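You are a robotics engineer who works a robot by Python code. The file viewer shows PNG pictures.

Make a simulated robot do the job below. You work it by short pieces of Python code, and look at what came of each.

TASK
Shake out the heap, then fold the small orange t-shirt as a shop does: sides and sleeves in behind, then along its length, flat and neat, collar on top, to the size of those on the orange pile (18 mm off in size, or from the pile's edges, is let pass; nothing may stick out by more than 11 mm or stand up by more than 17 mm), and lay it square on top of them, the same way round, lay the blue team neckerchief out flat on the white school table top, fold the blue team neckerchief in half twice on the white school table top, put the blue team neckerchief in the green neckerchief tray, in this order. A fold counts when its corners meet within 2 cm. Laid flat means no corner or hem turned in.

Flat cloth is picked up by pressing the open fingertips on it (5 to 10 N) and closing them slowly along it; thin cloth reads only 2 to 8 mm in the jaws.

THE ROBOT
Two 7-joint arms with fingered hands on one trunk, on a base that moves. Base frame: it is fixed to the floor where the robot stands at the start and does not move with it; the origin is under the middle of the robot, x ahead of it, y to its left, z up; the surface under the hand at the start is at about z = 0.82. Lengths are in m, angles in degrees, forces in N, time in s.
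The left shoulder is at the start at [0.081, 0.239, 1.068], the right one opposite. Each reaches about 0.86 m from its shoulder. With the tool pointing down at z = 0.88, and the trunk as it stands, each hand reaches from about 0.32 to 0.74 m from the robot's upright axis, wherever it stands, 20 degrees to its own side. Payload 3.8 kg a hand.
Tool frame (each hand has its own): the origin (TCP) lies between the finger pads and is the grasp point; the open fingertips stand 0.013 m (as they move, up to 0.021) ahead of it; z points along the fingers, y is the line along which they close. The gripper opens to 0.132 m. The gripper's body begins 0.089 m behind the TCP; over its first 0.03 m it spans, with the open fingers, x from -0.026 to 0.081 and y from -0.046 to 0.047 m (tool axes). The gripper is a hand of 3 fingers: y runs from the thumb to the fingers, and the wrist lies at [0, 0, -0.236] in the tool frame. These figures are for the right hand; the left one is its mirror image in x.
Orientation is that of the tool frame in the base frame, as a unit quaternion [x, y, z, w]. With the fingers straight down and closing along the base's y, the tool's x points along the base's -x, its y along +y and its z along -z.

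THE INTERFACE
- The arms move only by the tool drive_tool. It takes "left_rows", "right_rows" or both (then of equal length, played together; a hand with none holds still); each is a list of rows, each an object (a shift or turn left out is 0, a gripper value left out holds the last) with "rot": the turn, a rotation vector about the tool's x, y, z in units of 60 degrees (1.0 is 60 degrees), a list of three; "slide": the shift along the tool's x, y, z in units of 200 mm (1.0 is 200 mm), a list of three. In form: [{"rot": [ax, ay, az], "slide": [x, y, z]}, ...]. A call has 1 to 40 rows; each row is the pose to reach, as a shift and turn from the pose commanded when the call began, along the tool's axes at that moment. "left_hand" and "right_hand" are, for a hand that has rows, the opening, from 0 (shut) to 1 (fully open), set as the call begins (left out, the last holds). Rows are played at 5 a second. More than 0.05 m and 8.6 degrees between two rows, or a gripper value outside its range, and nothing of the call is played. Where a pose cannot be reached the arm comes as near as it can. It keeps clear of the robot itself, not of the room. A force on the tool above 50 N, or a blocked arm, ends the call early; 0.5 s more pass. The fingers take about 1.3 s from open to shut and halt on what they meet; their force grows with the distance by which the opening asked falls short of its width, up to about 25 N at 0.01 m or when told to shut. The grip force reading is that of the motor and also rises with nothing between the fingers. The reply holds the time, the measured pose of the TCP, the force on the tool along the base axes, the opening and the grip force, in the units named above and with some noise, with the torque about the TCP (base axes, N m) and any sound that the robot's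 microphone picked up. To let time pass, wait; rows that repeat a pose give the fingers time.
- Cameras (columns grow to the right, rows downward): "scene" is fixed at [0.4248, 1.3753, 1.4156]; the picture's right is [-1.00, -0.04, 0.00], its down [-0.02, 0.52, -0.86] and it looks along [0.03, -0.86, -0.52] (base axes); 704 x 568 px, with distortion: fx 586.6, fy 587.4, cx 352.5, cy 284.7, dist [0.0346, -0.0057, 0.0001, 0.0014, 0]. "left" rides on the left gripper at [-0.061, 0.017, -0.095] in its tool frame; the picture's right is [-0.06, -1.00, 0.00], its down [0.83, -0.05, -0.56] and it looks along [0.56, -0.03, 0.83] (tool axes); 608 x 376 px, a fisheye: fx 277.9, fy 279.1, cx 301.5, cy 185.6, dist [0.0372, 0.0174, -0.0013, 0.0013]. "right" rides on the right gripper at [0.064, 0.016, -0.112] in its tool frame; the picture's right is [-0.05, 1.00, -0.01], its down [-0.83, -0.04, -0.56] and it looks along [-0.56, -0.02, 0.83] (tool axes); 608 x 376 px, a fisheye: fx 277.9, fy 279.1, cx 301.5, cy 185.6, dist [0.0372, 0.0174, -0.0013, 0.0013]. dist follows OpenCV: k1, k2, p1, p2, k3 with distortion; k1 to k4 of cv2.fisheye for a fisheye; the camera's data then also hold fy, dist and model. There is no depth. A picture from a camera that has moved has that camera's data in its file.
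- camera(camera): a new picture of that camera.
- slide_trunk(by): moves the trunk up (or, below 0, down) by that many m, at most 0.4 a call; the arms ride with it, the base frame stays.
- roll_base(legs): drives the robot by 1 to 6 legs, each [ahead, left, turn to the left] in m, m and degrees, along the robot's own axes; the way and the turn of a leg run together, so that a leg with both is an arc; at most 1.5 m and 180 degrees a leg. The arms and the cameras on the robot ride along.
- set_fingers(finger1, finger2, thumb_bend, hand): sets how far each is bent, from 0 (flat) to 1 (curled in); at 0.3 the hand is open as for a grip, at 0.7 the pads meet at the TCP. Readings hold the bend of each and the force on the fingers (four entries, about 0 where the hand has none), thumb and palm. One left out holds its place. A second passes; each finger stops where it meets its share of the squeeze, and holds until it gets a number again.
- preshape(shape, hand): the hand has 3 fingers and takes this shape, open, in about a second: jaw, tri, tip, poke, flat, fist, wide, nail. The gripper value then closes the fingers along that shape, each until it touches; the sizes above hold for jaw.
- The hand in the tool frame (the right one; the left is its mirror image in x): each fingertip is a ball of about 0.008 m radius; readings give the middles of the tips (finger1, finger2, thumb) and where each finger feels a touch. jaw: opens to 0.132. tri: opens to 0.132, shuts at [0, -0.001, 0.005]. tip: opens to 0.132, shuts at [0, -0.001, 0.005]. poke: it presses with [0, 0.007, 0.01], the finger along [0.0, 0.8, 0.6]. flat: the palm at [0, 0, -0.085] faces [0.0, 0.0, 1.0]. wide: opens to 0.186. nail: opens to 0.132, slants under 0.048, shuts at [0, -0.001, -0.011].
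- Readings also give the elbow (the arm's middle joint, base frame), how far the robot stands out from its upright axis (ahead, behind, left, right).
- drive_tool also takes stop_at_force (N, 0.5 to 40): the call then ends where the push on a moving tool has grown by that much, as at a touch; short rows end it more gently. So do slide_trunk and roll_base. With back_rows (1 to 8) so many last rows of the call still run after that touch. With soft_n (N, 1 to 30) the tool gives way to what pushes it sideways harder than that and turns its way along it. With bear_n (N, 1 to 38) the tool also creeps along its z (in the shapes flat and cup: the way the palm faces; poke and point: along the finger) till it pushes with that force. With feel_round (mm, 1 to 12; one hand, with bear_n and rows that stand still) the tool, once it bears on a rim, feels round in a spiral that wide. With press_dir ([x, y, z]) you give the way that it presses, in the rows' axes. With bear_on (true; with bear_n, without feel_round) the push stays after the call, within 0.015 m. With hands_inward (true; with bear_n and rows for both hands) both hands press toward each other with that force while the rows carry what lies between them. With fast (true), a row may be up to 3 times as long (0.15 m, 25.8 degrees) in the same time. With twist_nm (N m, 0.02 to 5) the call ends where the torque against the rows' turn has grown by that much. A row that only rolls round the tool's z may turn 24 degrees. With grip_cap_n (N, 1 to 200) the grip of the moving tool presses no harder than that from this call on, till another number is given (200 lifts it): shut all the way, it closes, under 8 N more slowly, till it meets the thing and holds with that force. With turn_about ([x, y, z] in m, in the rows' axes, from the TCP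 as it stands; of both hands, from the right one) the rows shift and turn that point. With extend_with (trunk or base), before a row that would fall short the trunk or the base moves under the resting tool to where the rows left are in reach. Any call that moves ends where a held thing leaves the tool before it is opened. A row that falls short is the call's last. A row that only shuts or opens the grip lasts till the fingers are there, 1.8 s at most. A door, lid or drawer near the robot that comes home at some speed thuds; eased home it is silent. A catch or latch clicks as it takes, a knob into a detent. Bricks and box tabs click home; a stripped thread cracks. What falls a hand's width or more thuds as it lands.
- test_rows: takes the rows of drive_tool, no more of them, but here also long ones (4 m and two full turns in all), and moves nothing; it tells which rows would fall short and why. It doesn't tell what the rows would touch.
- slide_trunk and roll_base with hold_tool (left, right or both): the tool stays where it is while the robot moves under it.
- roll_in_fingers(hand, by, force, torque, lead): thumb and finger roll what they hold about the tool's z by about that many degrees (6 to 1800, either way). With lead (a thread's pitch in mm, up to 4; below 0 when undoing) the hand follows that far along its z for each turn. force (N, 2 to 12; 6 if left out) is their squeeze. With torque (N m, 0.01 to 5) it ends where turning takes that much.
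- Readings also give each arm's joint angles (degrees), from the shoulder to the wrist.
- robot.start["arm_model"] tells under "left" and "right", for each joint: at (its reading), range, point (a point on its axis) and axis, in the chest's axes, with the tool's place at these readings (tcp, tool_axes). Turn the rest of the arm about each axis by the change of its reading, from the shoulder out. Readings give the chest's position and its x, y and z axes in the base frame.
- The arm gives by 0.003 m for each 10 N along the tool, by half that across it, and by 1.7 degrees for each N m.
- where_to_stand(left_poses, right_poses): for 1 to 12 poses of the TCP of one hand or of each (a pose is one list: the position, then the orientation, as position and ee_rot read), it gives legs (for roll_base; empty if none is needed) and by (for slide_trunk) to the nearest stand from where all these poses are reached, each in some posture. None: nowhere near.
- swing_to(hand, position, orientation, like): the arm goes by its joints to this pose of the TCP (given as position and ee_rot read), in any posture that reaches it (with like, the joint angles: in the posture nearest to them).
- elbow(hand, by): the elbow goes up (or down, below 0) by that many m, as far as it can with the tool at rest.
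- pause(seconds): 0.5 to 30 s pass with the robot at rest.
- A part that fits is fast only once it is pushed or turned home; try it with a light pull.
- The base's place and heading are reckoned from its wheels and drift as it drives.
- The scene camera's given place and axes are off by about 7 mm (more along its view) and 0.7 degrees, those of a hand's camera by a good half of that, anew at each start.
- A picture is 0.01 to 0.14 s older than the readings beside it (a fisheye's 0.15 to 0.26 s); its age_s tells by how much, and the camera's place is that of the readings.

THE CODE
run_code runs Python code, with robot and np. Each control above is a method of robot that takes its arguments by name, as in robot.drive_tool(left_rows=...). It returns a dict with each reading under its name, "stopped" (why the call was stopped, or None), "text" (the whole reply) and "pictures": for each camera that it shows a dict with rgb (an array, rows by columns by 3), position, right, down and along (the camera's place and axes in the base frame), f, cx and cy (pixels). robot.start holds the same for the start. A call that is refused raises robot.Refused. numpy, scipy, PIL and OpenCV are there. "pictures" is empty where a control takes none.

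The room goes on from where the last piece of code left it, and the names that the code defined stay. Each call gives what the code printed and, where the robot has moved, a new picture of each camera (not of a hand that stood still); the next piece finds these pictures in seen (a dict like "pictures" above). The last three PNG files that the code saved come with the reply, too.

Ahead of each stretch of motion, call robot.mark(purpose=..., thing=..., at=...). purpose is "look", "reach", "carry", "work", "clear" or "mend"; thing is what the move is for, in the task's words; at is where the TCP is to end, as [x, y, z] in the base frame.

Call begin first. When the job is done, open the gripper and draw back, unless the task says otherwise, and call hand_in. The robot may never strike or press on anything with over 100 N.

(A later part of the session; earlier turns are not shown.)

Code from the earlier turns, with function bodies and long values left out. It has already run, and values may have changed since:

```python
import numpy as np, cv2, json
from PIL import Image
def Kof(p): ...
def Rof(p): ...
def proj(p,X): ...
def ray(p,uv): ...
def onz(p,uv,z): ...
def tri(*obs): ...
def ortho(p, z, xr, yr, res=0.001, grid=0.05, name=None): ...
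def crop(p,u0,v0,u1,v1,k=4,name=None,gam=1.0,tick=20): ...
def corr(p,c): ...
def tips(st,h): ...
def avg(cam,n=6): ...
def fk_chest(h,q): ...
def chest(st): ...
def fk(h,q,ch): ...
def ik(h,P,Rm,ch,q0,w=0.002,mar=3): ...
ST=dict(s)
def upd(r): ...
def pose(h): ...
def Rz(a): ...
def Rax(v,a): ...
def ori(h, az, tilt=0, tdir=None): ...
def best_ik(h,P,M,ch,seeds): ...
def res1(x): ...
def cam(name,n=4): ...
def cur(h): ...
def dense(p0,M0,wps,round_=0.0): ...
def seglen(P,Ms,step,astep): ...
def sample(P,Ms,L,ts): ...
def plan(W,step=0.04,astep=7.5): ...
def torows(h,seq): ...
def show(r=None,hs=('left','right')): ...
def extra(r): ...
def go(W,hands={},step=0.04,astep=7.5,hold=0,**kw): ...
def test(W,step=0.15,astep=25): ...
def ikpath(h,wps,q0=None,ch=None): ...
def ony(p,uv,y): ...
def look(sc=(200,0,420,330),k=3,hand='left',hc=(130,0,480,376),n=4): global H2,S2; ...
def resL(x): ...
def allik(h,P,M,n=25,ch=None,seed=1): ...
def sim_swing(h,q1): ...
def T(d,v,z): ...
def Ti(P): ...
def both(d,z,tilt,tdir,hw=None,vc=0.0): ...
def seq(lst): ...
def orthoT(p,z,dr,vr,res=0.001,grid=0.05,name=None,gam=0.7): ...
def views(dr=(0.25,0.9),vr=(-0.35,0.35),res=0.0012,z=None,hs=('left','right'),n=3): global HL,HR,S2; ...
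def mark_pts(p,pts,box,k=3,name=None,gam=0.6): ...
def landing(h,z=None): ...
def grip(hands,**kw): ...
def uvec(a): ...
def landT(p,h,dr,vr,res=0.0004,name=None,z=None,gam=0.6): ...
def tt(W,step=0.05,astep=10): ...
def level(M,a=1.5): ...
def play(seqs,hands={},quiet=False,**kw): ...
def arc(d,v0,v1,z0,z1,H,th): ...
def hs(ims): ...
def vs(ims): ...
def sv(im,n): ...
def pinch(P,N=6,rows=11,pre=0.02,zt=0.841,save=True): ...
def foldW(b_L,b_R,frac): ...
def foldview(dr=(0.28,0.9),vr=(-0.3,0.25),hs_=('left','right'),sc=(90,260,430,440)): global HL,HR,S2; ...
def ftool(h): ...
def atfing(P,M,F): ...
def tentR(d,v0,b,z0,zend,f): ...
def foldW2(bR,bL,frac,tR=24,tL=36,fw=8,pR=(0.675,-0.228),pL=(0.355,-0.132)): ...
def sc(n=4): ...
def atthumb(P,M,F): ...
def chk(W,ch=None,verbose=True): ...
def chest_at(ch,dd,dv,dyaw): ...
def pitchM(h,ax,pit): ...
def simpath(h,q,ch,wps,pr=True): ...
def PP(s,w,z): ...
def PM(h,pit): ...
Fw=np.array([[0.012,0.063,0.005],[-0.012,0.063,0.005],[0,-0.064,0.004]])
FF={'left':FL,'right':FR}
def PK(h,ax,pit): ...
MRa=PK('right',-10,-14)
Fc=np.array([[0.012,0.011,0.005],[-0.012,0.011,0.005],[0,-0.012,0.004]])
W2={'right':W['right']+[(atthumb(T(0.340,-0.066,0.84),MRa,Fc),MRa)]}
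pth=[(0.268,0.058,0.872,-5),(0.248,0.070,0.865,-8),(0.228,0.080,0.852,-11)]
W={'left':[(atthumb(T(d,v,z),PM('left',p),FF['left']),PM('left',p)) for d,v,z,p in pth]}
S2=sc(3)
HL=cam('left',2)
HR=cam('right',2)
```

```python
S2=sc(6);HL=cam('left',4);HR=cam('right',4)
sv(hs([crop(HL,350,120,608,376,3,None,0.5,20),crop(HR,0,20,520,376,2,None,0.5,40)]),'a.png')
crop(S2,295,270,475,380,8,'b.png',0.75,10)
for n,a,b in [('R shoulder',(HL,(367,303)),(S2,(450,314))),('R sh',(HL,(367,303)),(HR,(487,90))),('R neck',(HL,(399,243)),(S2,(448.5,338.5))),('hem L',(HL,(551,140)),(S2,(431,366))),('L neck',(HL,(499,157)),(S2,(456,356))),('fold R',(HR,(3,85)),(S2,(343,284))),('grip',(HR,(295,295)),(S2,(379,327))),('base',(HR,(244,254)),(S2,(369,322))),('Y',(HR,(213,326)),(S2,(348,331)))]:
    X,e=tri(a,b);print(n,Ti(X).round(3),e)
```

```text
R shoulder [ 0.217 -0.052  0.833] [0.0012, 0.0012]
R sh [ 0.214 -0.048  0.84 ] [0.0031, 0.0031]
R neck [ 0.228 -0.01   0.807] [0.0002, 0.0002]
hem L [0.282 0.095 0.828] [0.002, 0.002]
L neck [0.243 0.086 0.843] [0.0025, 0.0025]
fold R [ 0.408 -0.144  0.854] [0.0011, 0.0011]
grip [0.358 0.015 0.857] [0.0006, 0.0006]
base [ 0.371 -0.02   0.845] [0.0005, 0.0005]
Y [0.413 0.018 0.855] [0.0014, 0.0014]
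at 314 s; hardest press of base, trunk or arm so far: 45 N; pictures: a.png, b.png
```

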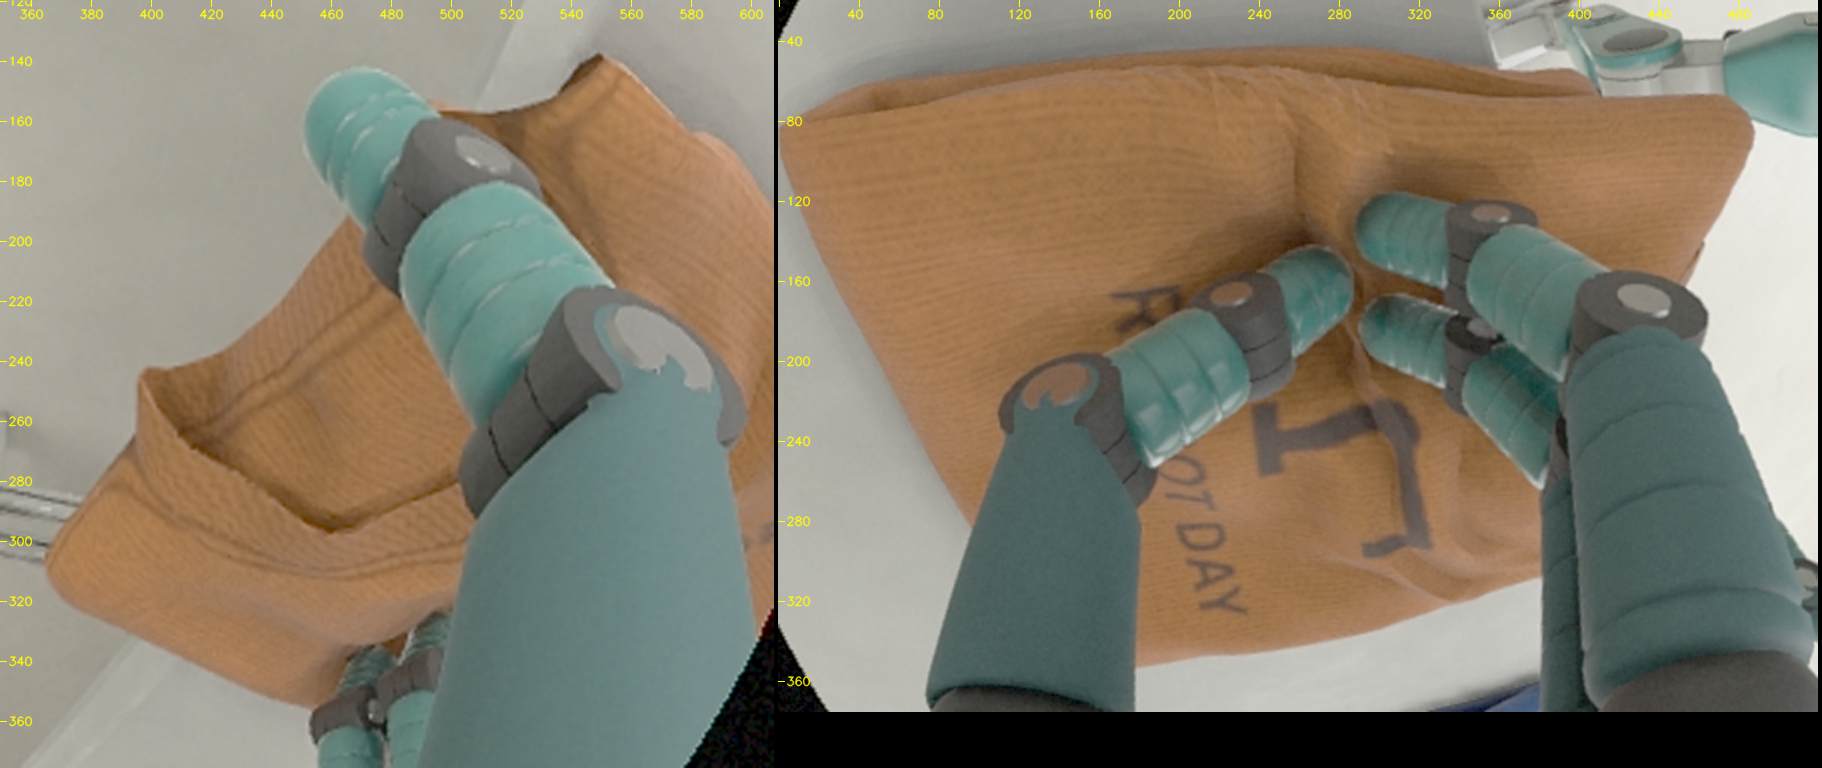

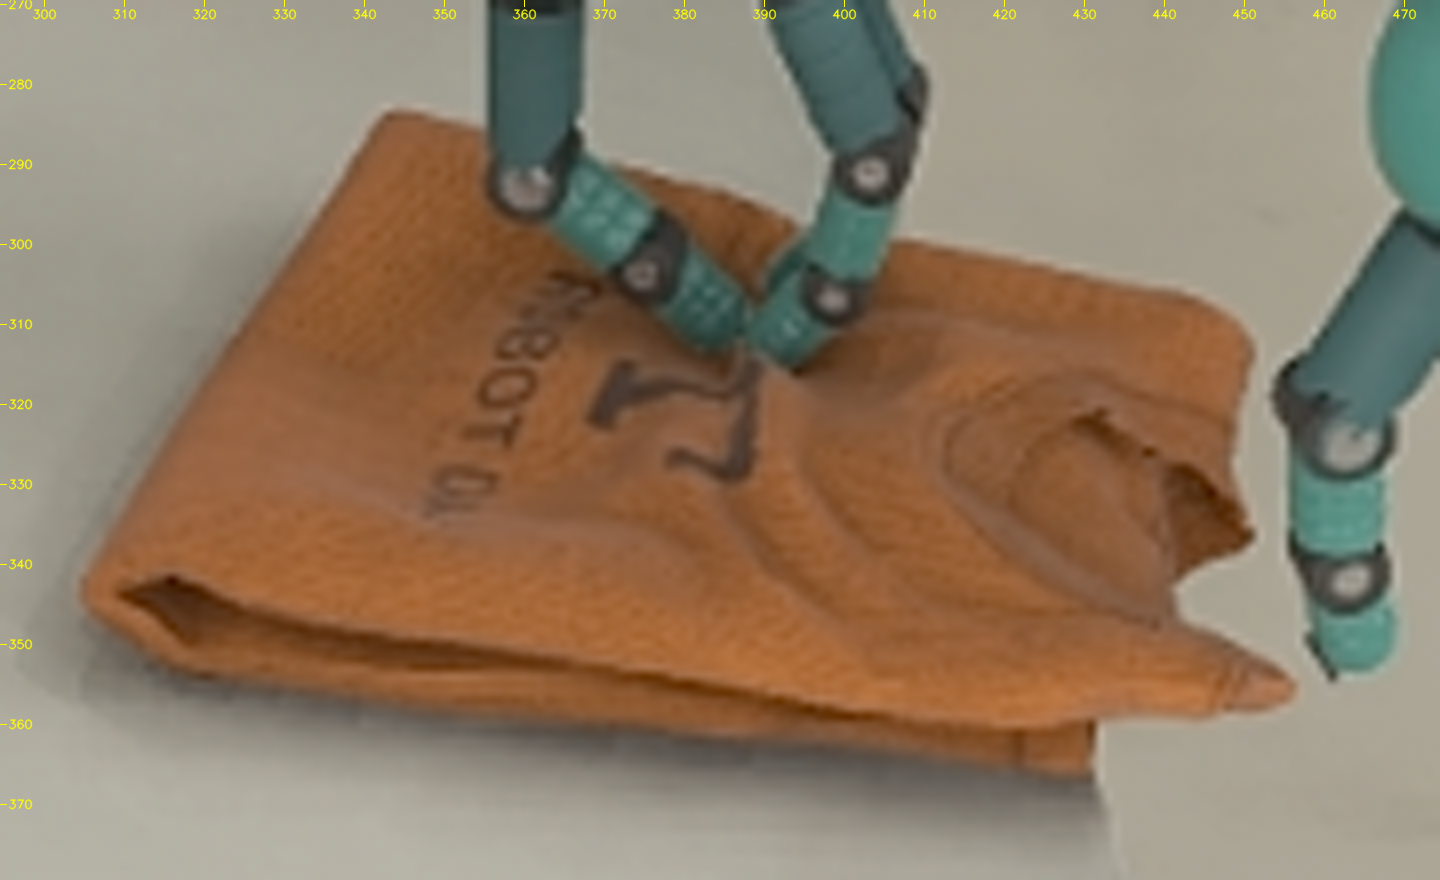

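```python
robot.mark(purpose='mend',thing='small orange t-shirt',at=list(map(float,pose('right')[0])))
r=upd(robot.set_fingers(hand='right',finger1=0.55,finger2=0.55))
MLa=PK('left',0,-14)
W={'left':[(atthumb(T(0.235,0.085,0.890),PM('left',-11),FF['left']),PM('left',-11)),(atthumb(T(0.31,0.065,0.905),MLa,FF['left']),MLa),(atthumb(T(0.372,0.048,0.895),MLa,FF['left']),MLa),(atthumb(T(0.378,0.046,0.862),MLa,FF['left']),MLa)]}
W2={'left':W['left']+[(atthumb(T(0.378,0.046,0.836),MLa,FF['left']),MLa)]}
if chk(W2):
    robot.mark(purpose='mend',thing='small orange t-shirt',at=list(map(float,W2['left'][-1][0])))
    r=go(W,step=0.03,quiet=True)
    r=go({'left':W2['left'][-1:]},step=0.004,stop_at_force=2.5)
print([Ti(t).round(3) for t in tips(ST,'left')],[Ti(t).round(3) for t in tips(ST,'right')])
S2=sc(3);HL=cam('left',2);HR=cam('right',2)
sv(vs([hs([crop(HL,0,0,608,376,1,None,0.55,40),crop(HR,0,0,608,376,1,None,0.55,40)]),crop(S2,280,250,500,400,5,None,0.75,20)]),'b.png')
```

```text
left ok margins [37. 71. 55. 14. 99. 27. 80.] q4max 130 |q6|min 76 elbow zmin 1.146 err 0.0 end [125.  48. -92.  95. -65.  83.  62.]
  > left joints allow a turn about the tool's z of: [240.0, -140.0]
  > hardest press of base, trunk or arm so far: 45 N
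  > stops so far: 1
  > left joints allow a turn about the tool's z of: [240.0, -140.0]
  > hardest press of base, trunk or arm so far: 45 N
  > stops so far: 1
  > stopped in row 7 (left hand): the force on the tool changed by as much as was asked; the commanded pose now lies on the row's line, as far along as the tool got
STOPPED: stopped in row 7 (left hand): the force on the tool changed by as much as was asked; the commanded pose now lies on the row's line, as far along as the tool got
left [0.3616 0.5842 0.8581] z [-0.24  0.   -0.97] y [-0.97  0.    0.24] w 0.1105 gf 0.1 F [-0.2, -0.3, 1.8] q [125.2, 48.5, -92.7, 95.3, -64.9, 83.0, 61.7]
[array([0.257, 0.074, 0.868]), array([0.254, 0.049, 0.866]), array([0.379, 0.045, 0.839])] [array([ 0.297, -0.065,  0.854]), array([ 0.304, -0.043,  0.853]), array([ 0.34 , -0.067,  0.845])]
at 321 s; hardest press of base, trunk or arm so far: 45 N; pictures: scene, right, left, b.png
```

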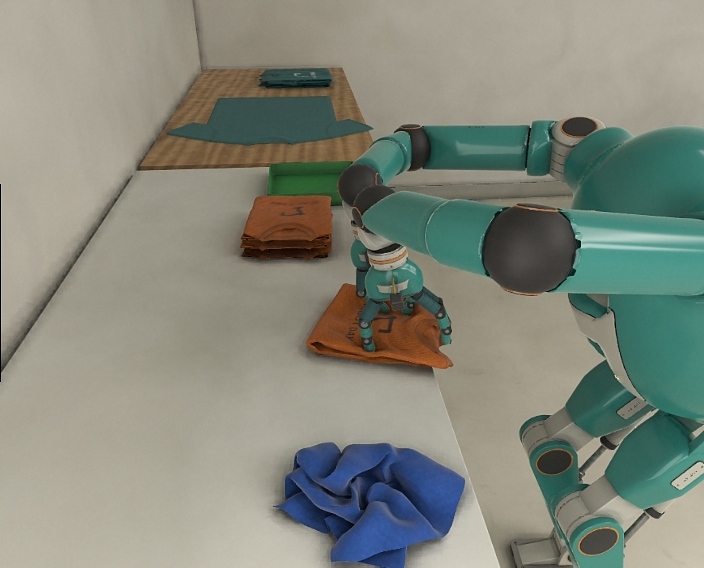

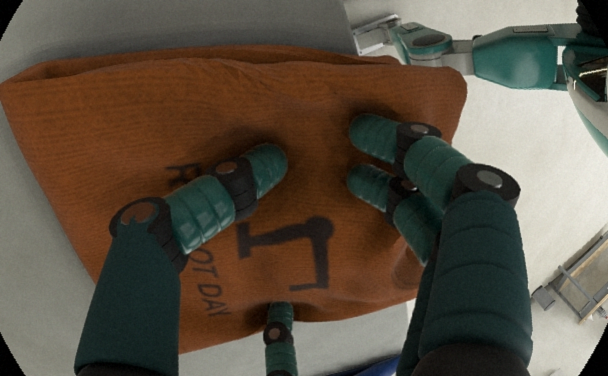

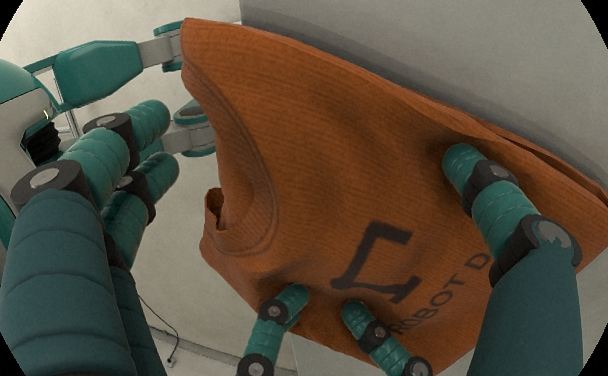

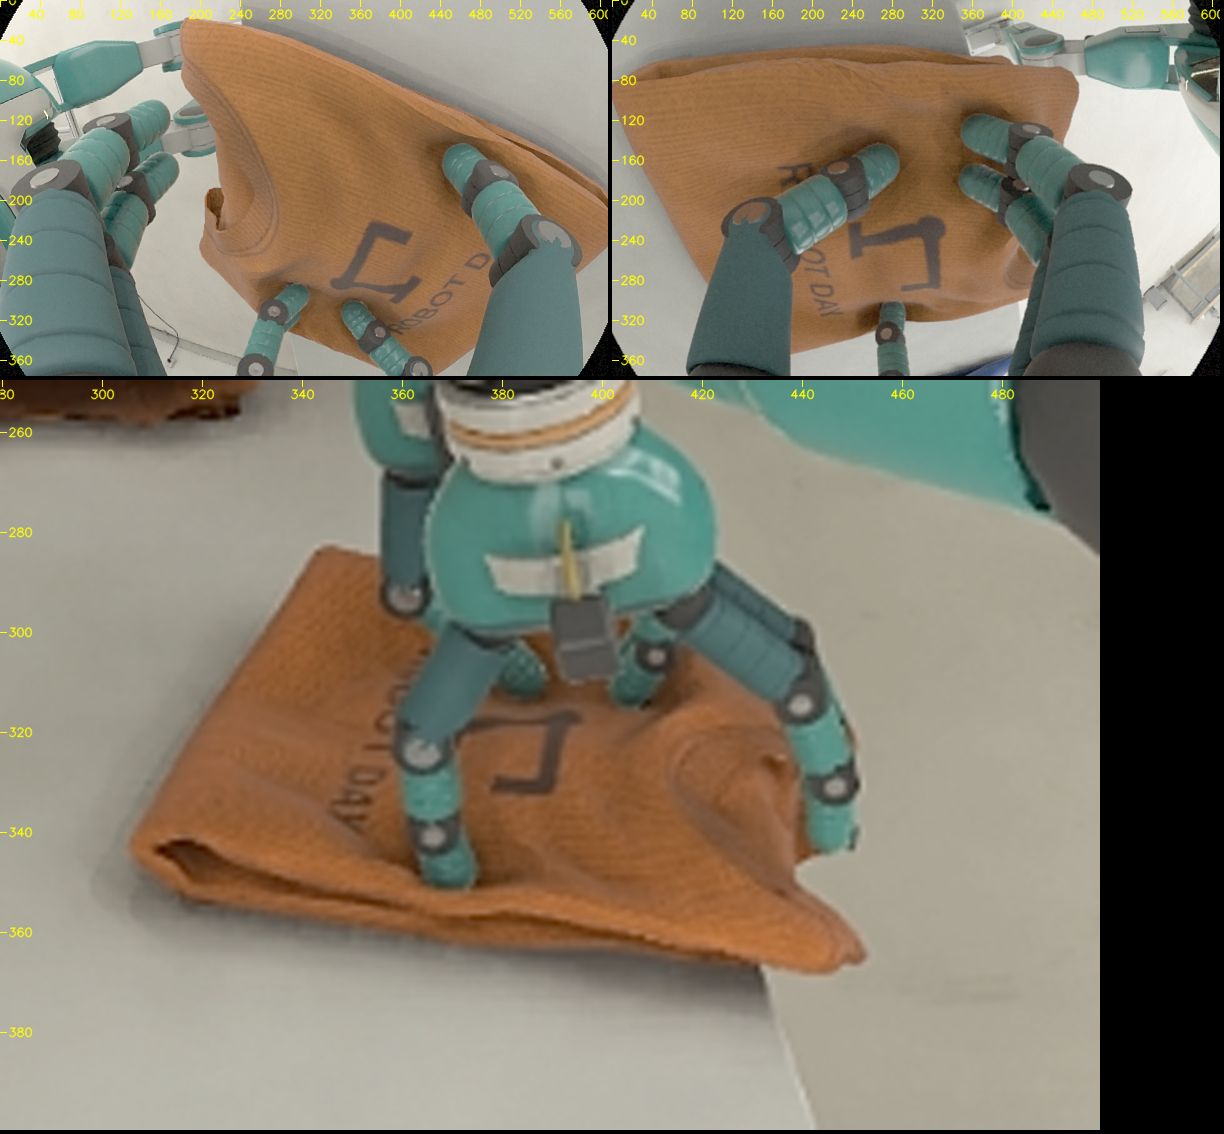

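```python
import inspect
S2=sc(4);HL=cam('left',3);HR=cam('right',3)
Image.fromarray(S2['rgb']).resize((1408,1136),Image.BICUBIC).save('a.png')
sv(hs([crop(HL,0,0,608,376,2,None,0.6,50),crop(HR,0,0,608,376,2,None,0.6,50)]),'b.png')
im=orthoT(S2,0.84,(0.15,0.6),(-0.25,0.25),0.0005,0.05,'c.png')
for h in ['left','right']:
    print(h,Ti(pose(h)[0]).round(3),[Ti(t).round(3) for t in tips(ST,h)],ST[h+'_joint angles'],ST[h+'_force'] if h+'_force' in ST else None)
print([k for k in ST])
```

```text
left [0.318 0.054 0.858] [array([0.257, 0.074, 0.868]), array([0.254, 0.049, 0.866]), array([0.379, 0.045, 0.839])] [125.2, 48.5, -92.7, 95.3, -64.9, 83.0, 61.7] None
right [ 0.332 -0.063  0.85 ] [array([ 0.297, -0.065,  0.854]), array([ 0.304, -0.043,  0.853]), array([ 0.34 , -0.067,  0.845])] [105.3, 47.2, -65.9, 93.7, 101.1, -95.3, -92.2] None
['stopped', 'text', 't', 'left_position', 'left_ee_rot', 'left_ft_force', 'left_moment', 'left_gripper_width', 'left_finger_force', 'left_shape', 'left_bend', 'left_finger forces', 'left_fingertips', 'left_joint angles', 'left_elbow', 'right_position', 'right_ee_rot', 'right_ft_force', 'right_moment', 'right_gripper_width', 'right_finger_force', 'right_shape', 'right_bend', 'right_finger forces', 'right_fingertips', 'right_joint angles', 'right_elbow', 'trunk travel left (down, up)', 'robot x, y, heading', 'stands out', 'chest position', 'chest axes', 'pictures', 'arm_model', "right joints allow a turn about the tool's z of", 'left_mean force', 'right_mean force', "left joints allow a turn about the tool's z of", 'stopped in row 6 (right hand)', 'left hand out of reach, approached as far as the arm can', 'stopped in row 3 (right hand)', 'right hand out of reach, approached as far as the arm can', 'the left forearm leant on something, up to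 70 N', 'hardest press of base, trunk or arm so far', 'stops so far', 'stopped in row 10 (left hand)', 'stopped in row 7 (left hand)']
at 321 s; hardest press of base, trunk or arm so far: 45 N; pictures: a.png, c.png
```

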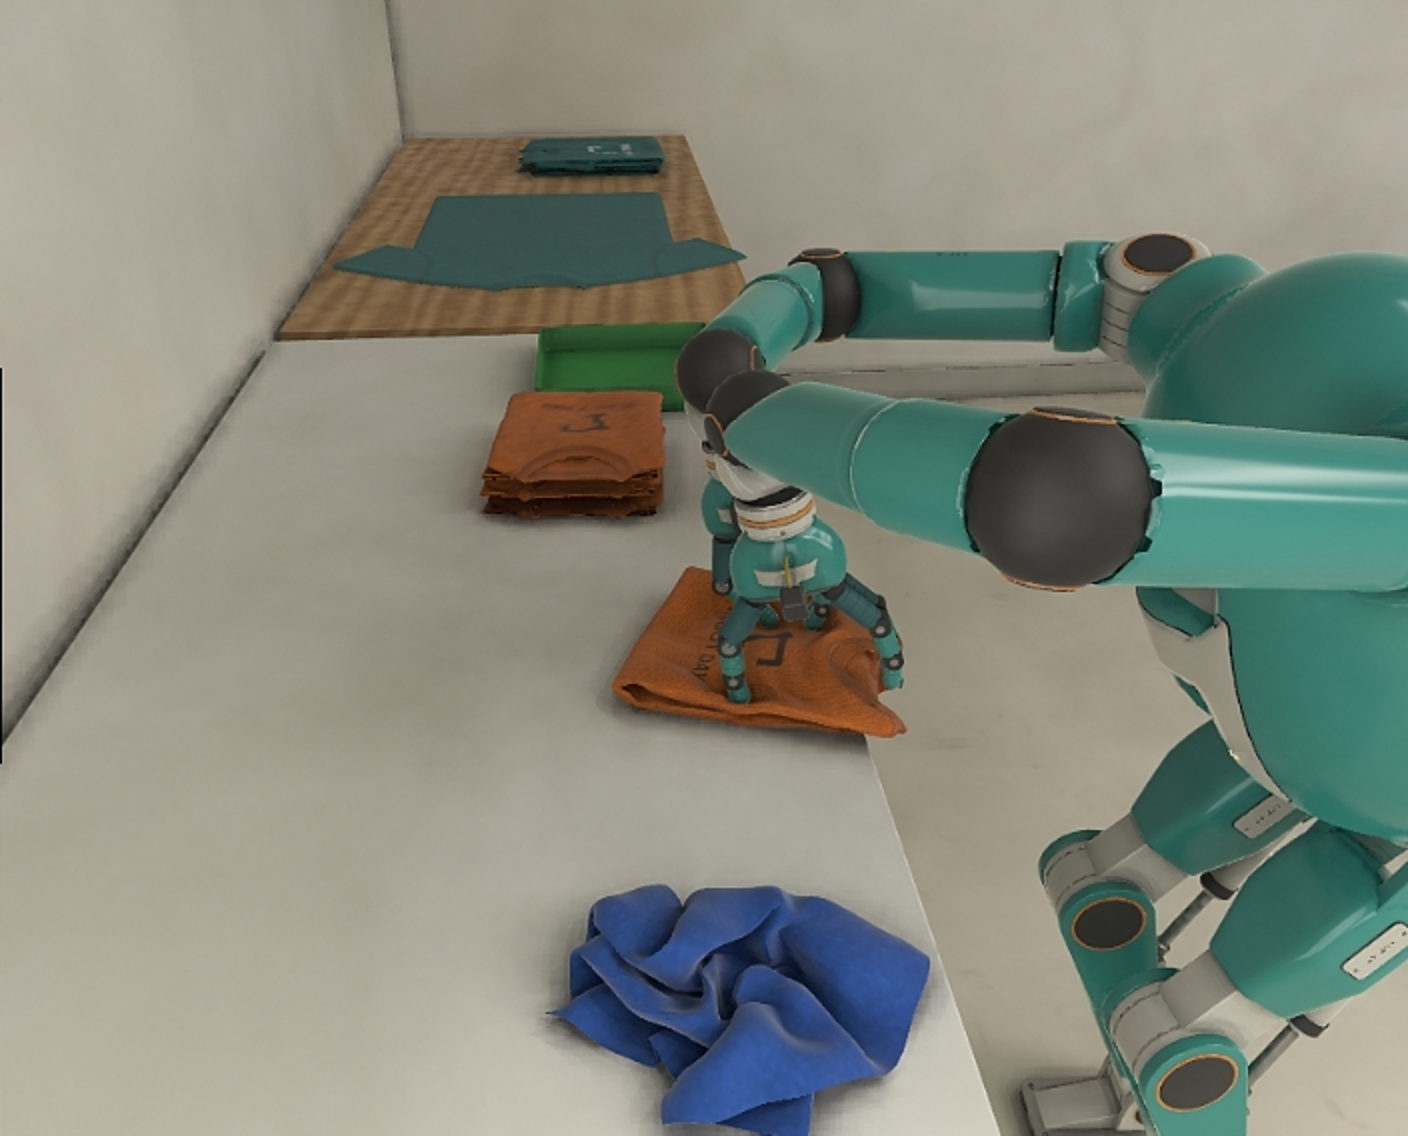

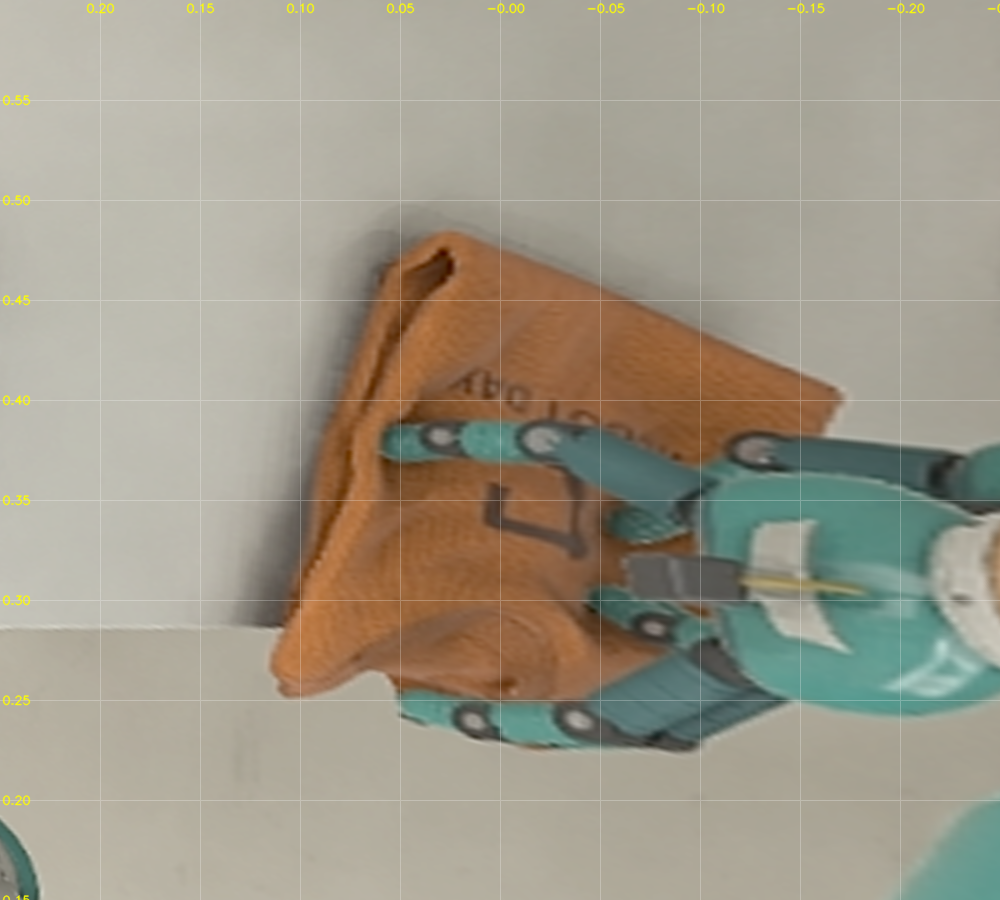

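```python
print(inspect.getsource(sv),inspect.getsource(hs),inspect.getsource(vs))
Image.fromarray(vs([crop(HL,0,0,608,376,2,None,0.6,50),crop(HR,0,0,608,376,2,None,0.6,50)])).save('b.png')
crop(S2,225,180,350,270,9,'a.png',0.7,10)
crop(S2,295,270,465,380,7,'c.png',0.7,10)
print(ST['left_ft_force'],ST['right_ft_force'],ST['right_bend'],ST['left_bend'])
```

```text
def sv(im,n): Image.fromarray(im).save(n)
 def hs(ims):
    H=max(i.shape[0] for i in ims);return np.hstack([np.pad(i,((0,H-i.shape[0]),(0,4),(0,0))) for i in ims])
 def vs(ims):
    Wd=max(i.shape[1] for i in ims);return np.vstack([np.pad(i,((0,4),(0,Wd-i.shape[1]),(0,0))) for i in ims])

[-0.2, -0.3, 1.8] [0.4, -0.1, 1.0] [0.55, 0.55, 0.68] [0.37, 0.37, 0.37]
at 321 s; hardest press of base, trunk or arm so far: 45 N; pictures: b.png, a.png, c.png
```

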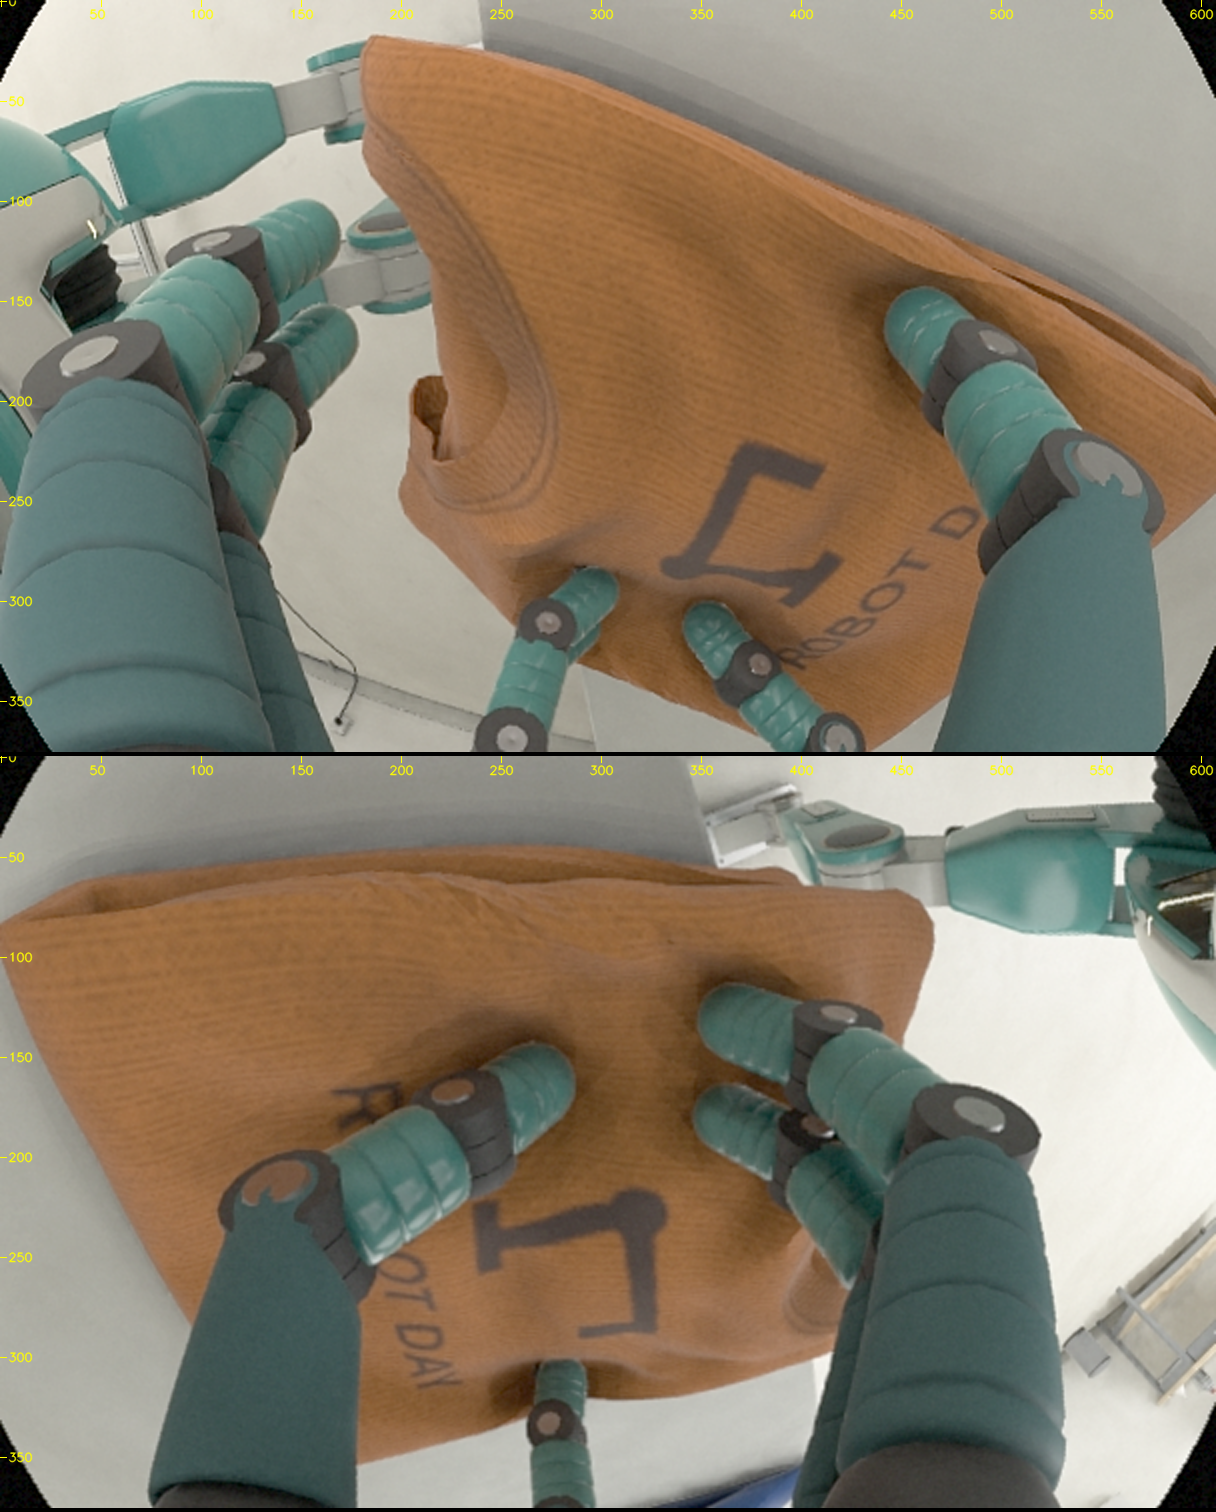

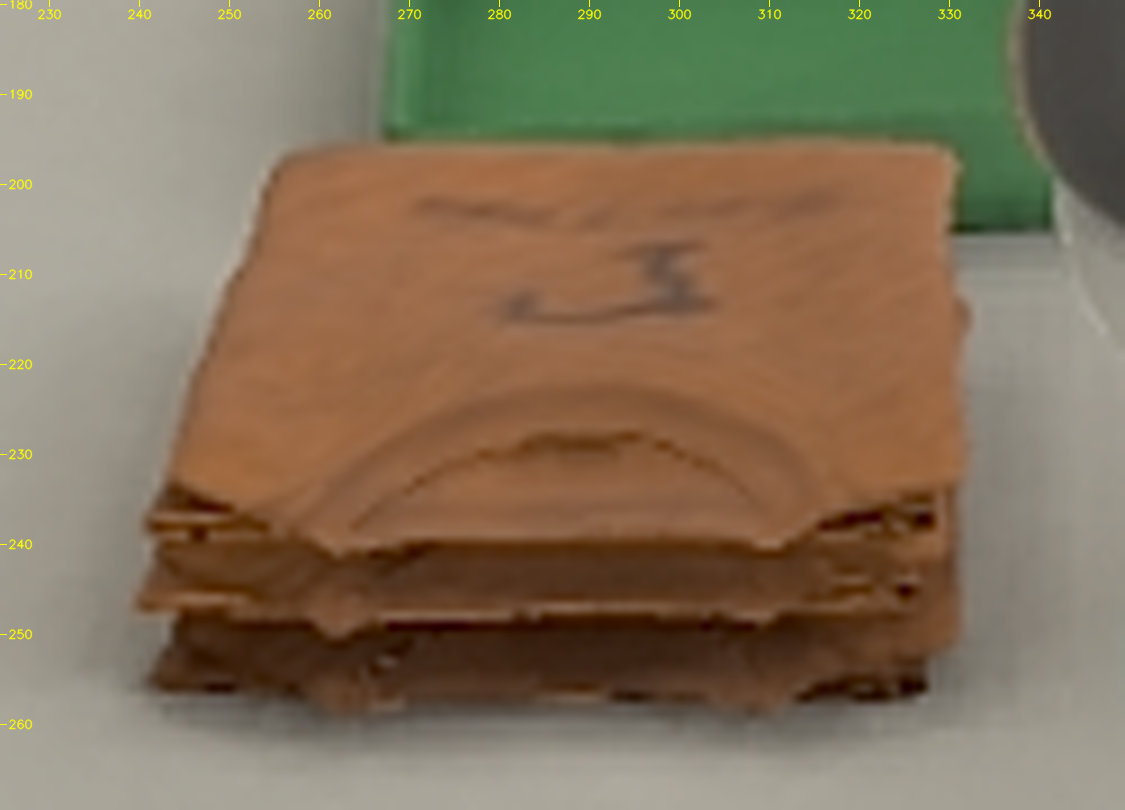

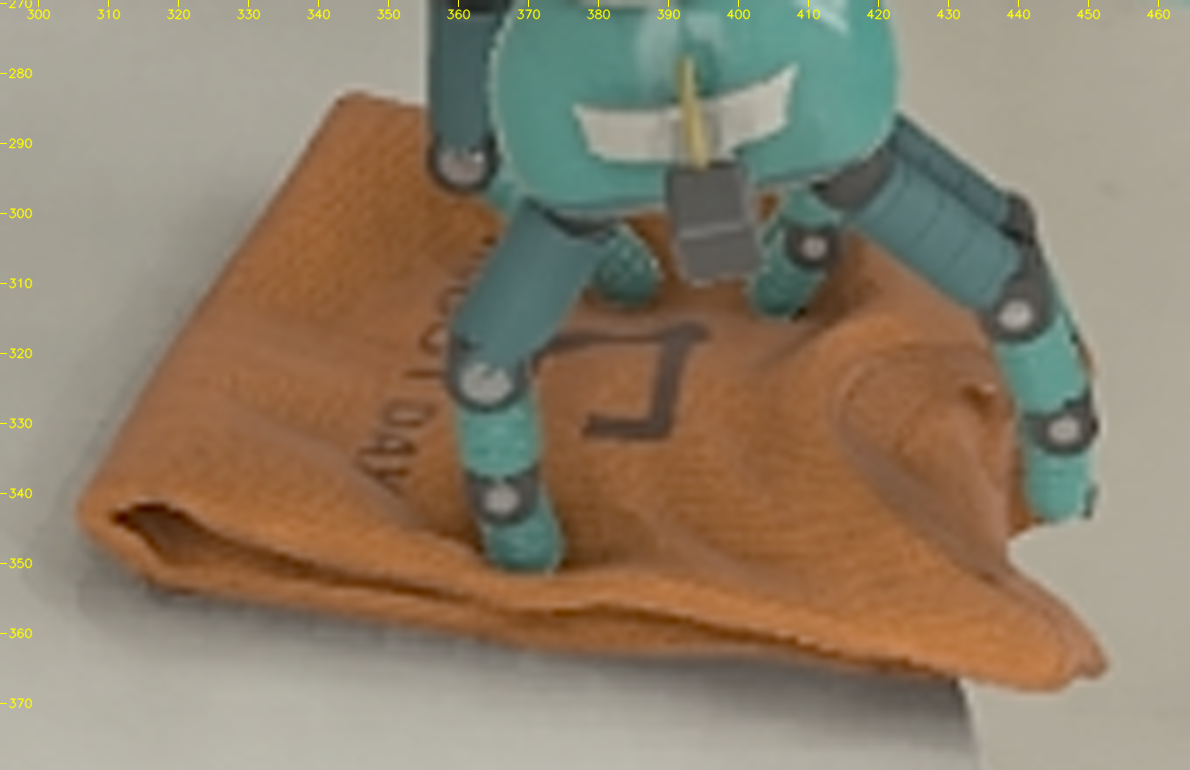

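```python
c0=np.array(tips(ST,'right')[2]);ang=14
def rotW(ang,c0,shift=np.zeros(3),n=3):
    W={}
    for h in ['left','right']:
        p,M=pose(h);W[h]=[(c0+Rz(ang*f)@(p-c0)+shift*f,Rz(ang*f)@M) for f in np.arange(1,n+1)/n]
    return W
W=rotW(ang,c0)
if chk(W):
    robot.mark(purpose='work',thing='small orange t-shirt',at=[float(x) for x in W['left'][-1][0]])
    r=go(W,step=0.008,astep=2.5)
S2=sc(4);HL=cam('left',3);HR=cam('right',3)
Image.fromarray(vs([crop(HL,0,0,608,376,2,None,0.6,50),crop(HR,0,0,608,376,2,None,0.6,50)])).save('b.png')
crop(S2,295,270,465,380,7,'a.png',0.7,10)
im=orthoT(S2,0.84,(0.15,0.6),(-0.25,0.25),0.0005,0.05,'c.png')
```

```text
left ok margins [ 44.  73.  54.  41. 100.  35.  93.] q4max 103 |q6|min 78 elbow zmin 1.153 err 0.0 end [126.  51. -93. 103. -64.  78.  79.]
right ok margins [64. 68. 80. 51. 63. 17. 66.] q4max 93 |q6|min 97 elbow zmin 1.058 err 0.0 end [ 106.   45.  -67.   92.  101.  -98. -106.]
  > left joints allow a turn about the tool's z of: [260.0, -130.0]
  > right joints allow a turn about the tool's z of: [280.0, -60.0]
  > hardest press of base, trunk or arm so far: 45 N
  > stops so far: 1
left [0.334  0.5727 0.8578] z [-0.23 -0.06 -0.97] y [-0.94 -0.23  0.24] w 0.1107 gf 0.0 F [0.5, -0.5, 1.5] q [125.8, 51.2, -93.0, 102.6, -63.8, 77.8, 79.0]
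right [0.3894 0.4677 0.8497] z [-0.25 -0.01 -0.97] y [-0.97 -0.06  0.25] w 0.0288 gf 0.0 F [-0.2, 1.0, 1.8] q [105.8, 45.2, -66.1, 92.0, 100.4, -98.6, -105.4]
at 323 s; hardest press of base, trunk or arm so far: 45 N; pictures: scene, right, left, b.png, a.png, c.png
```

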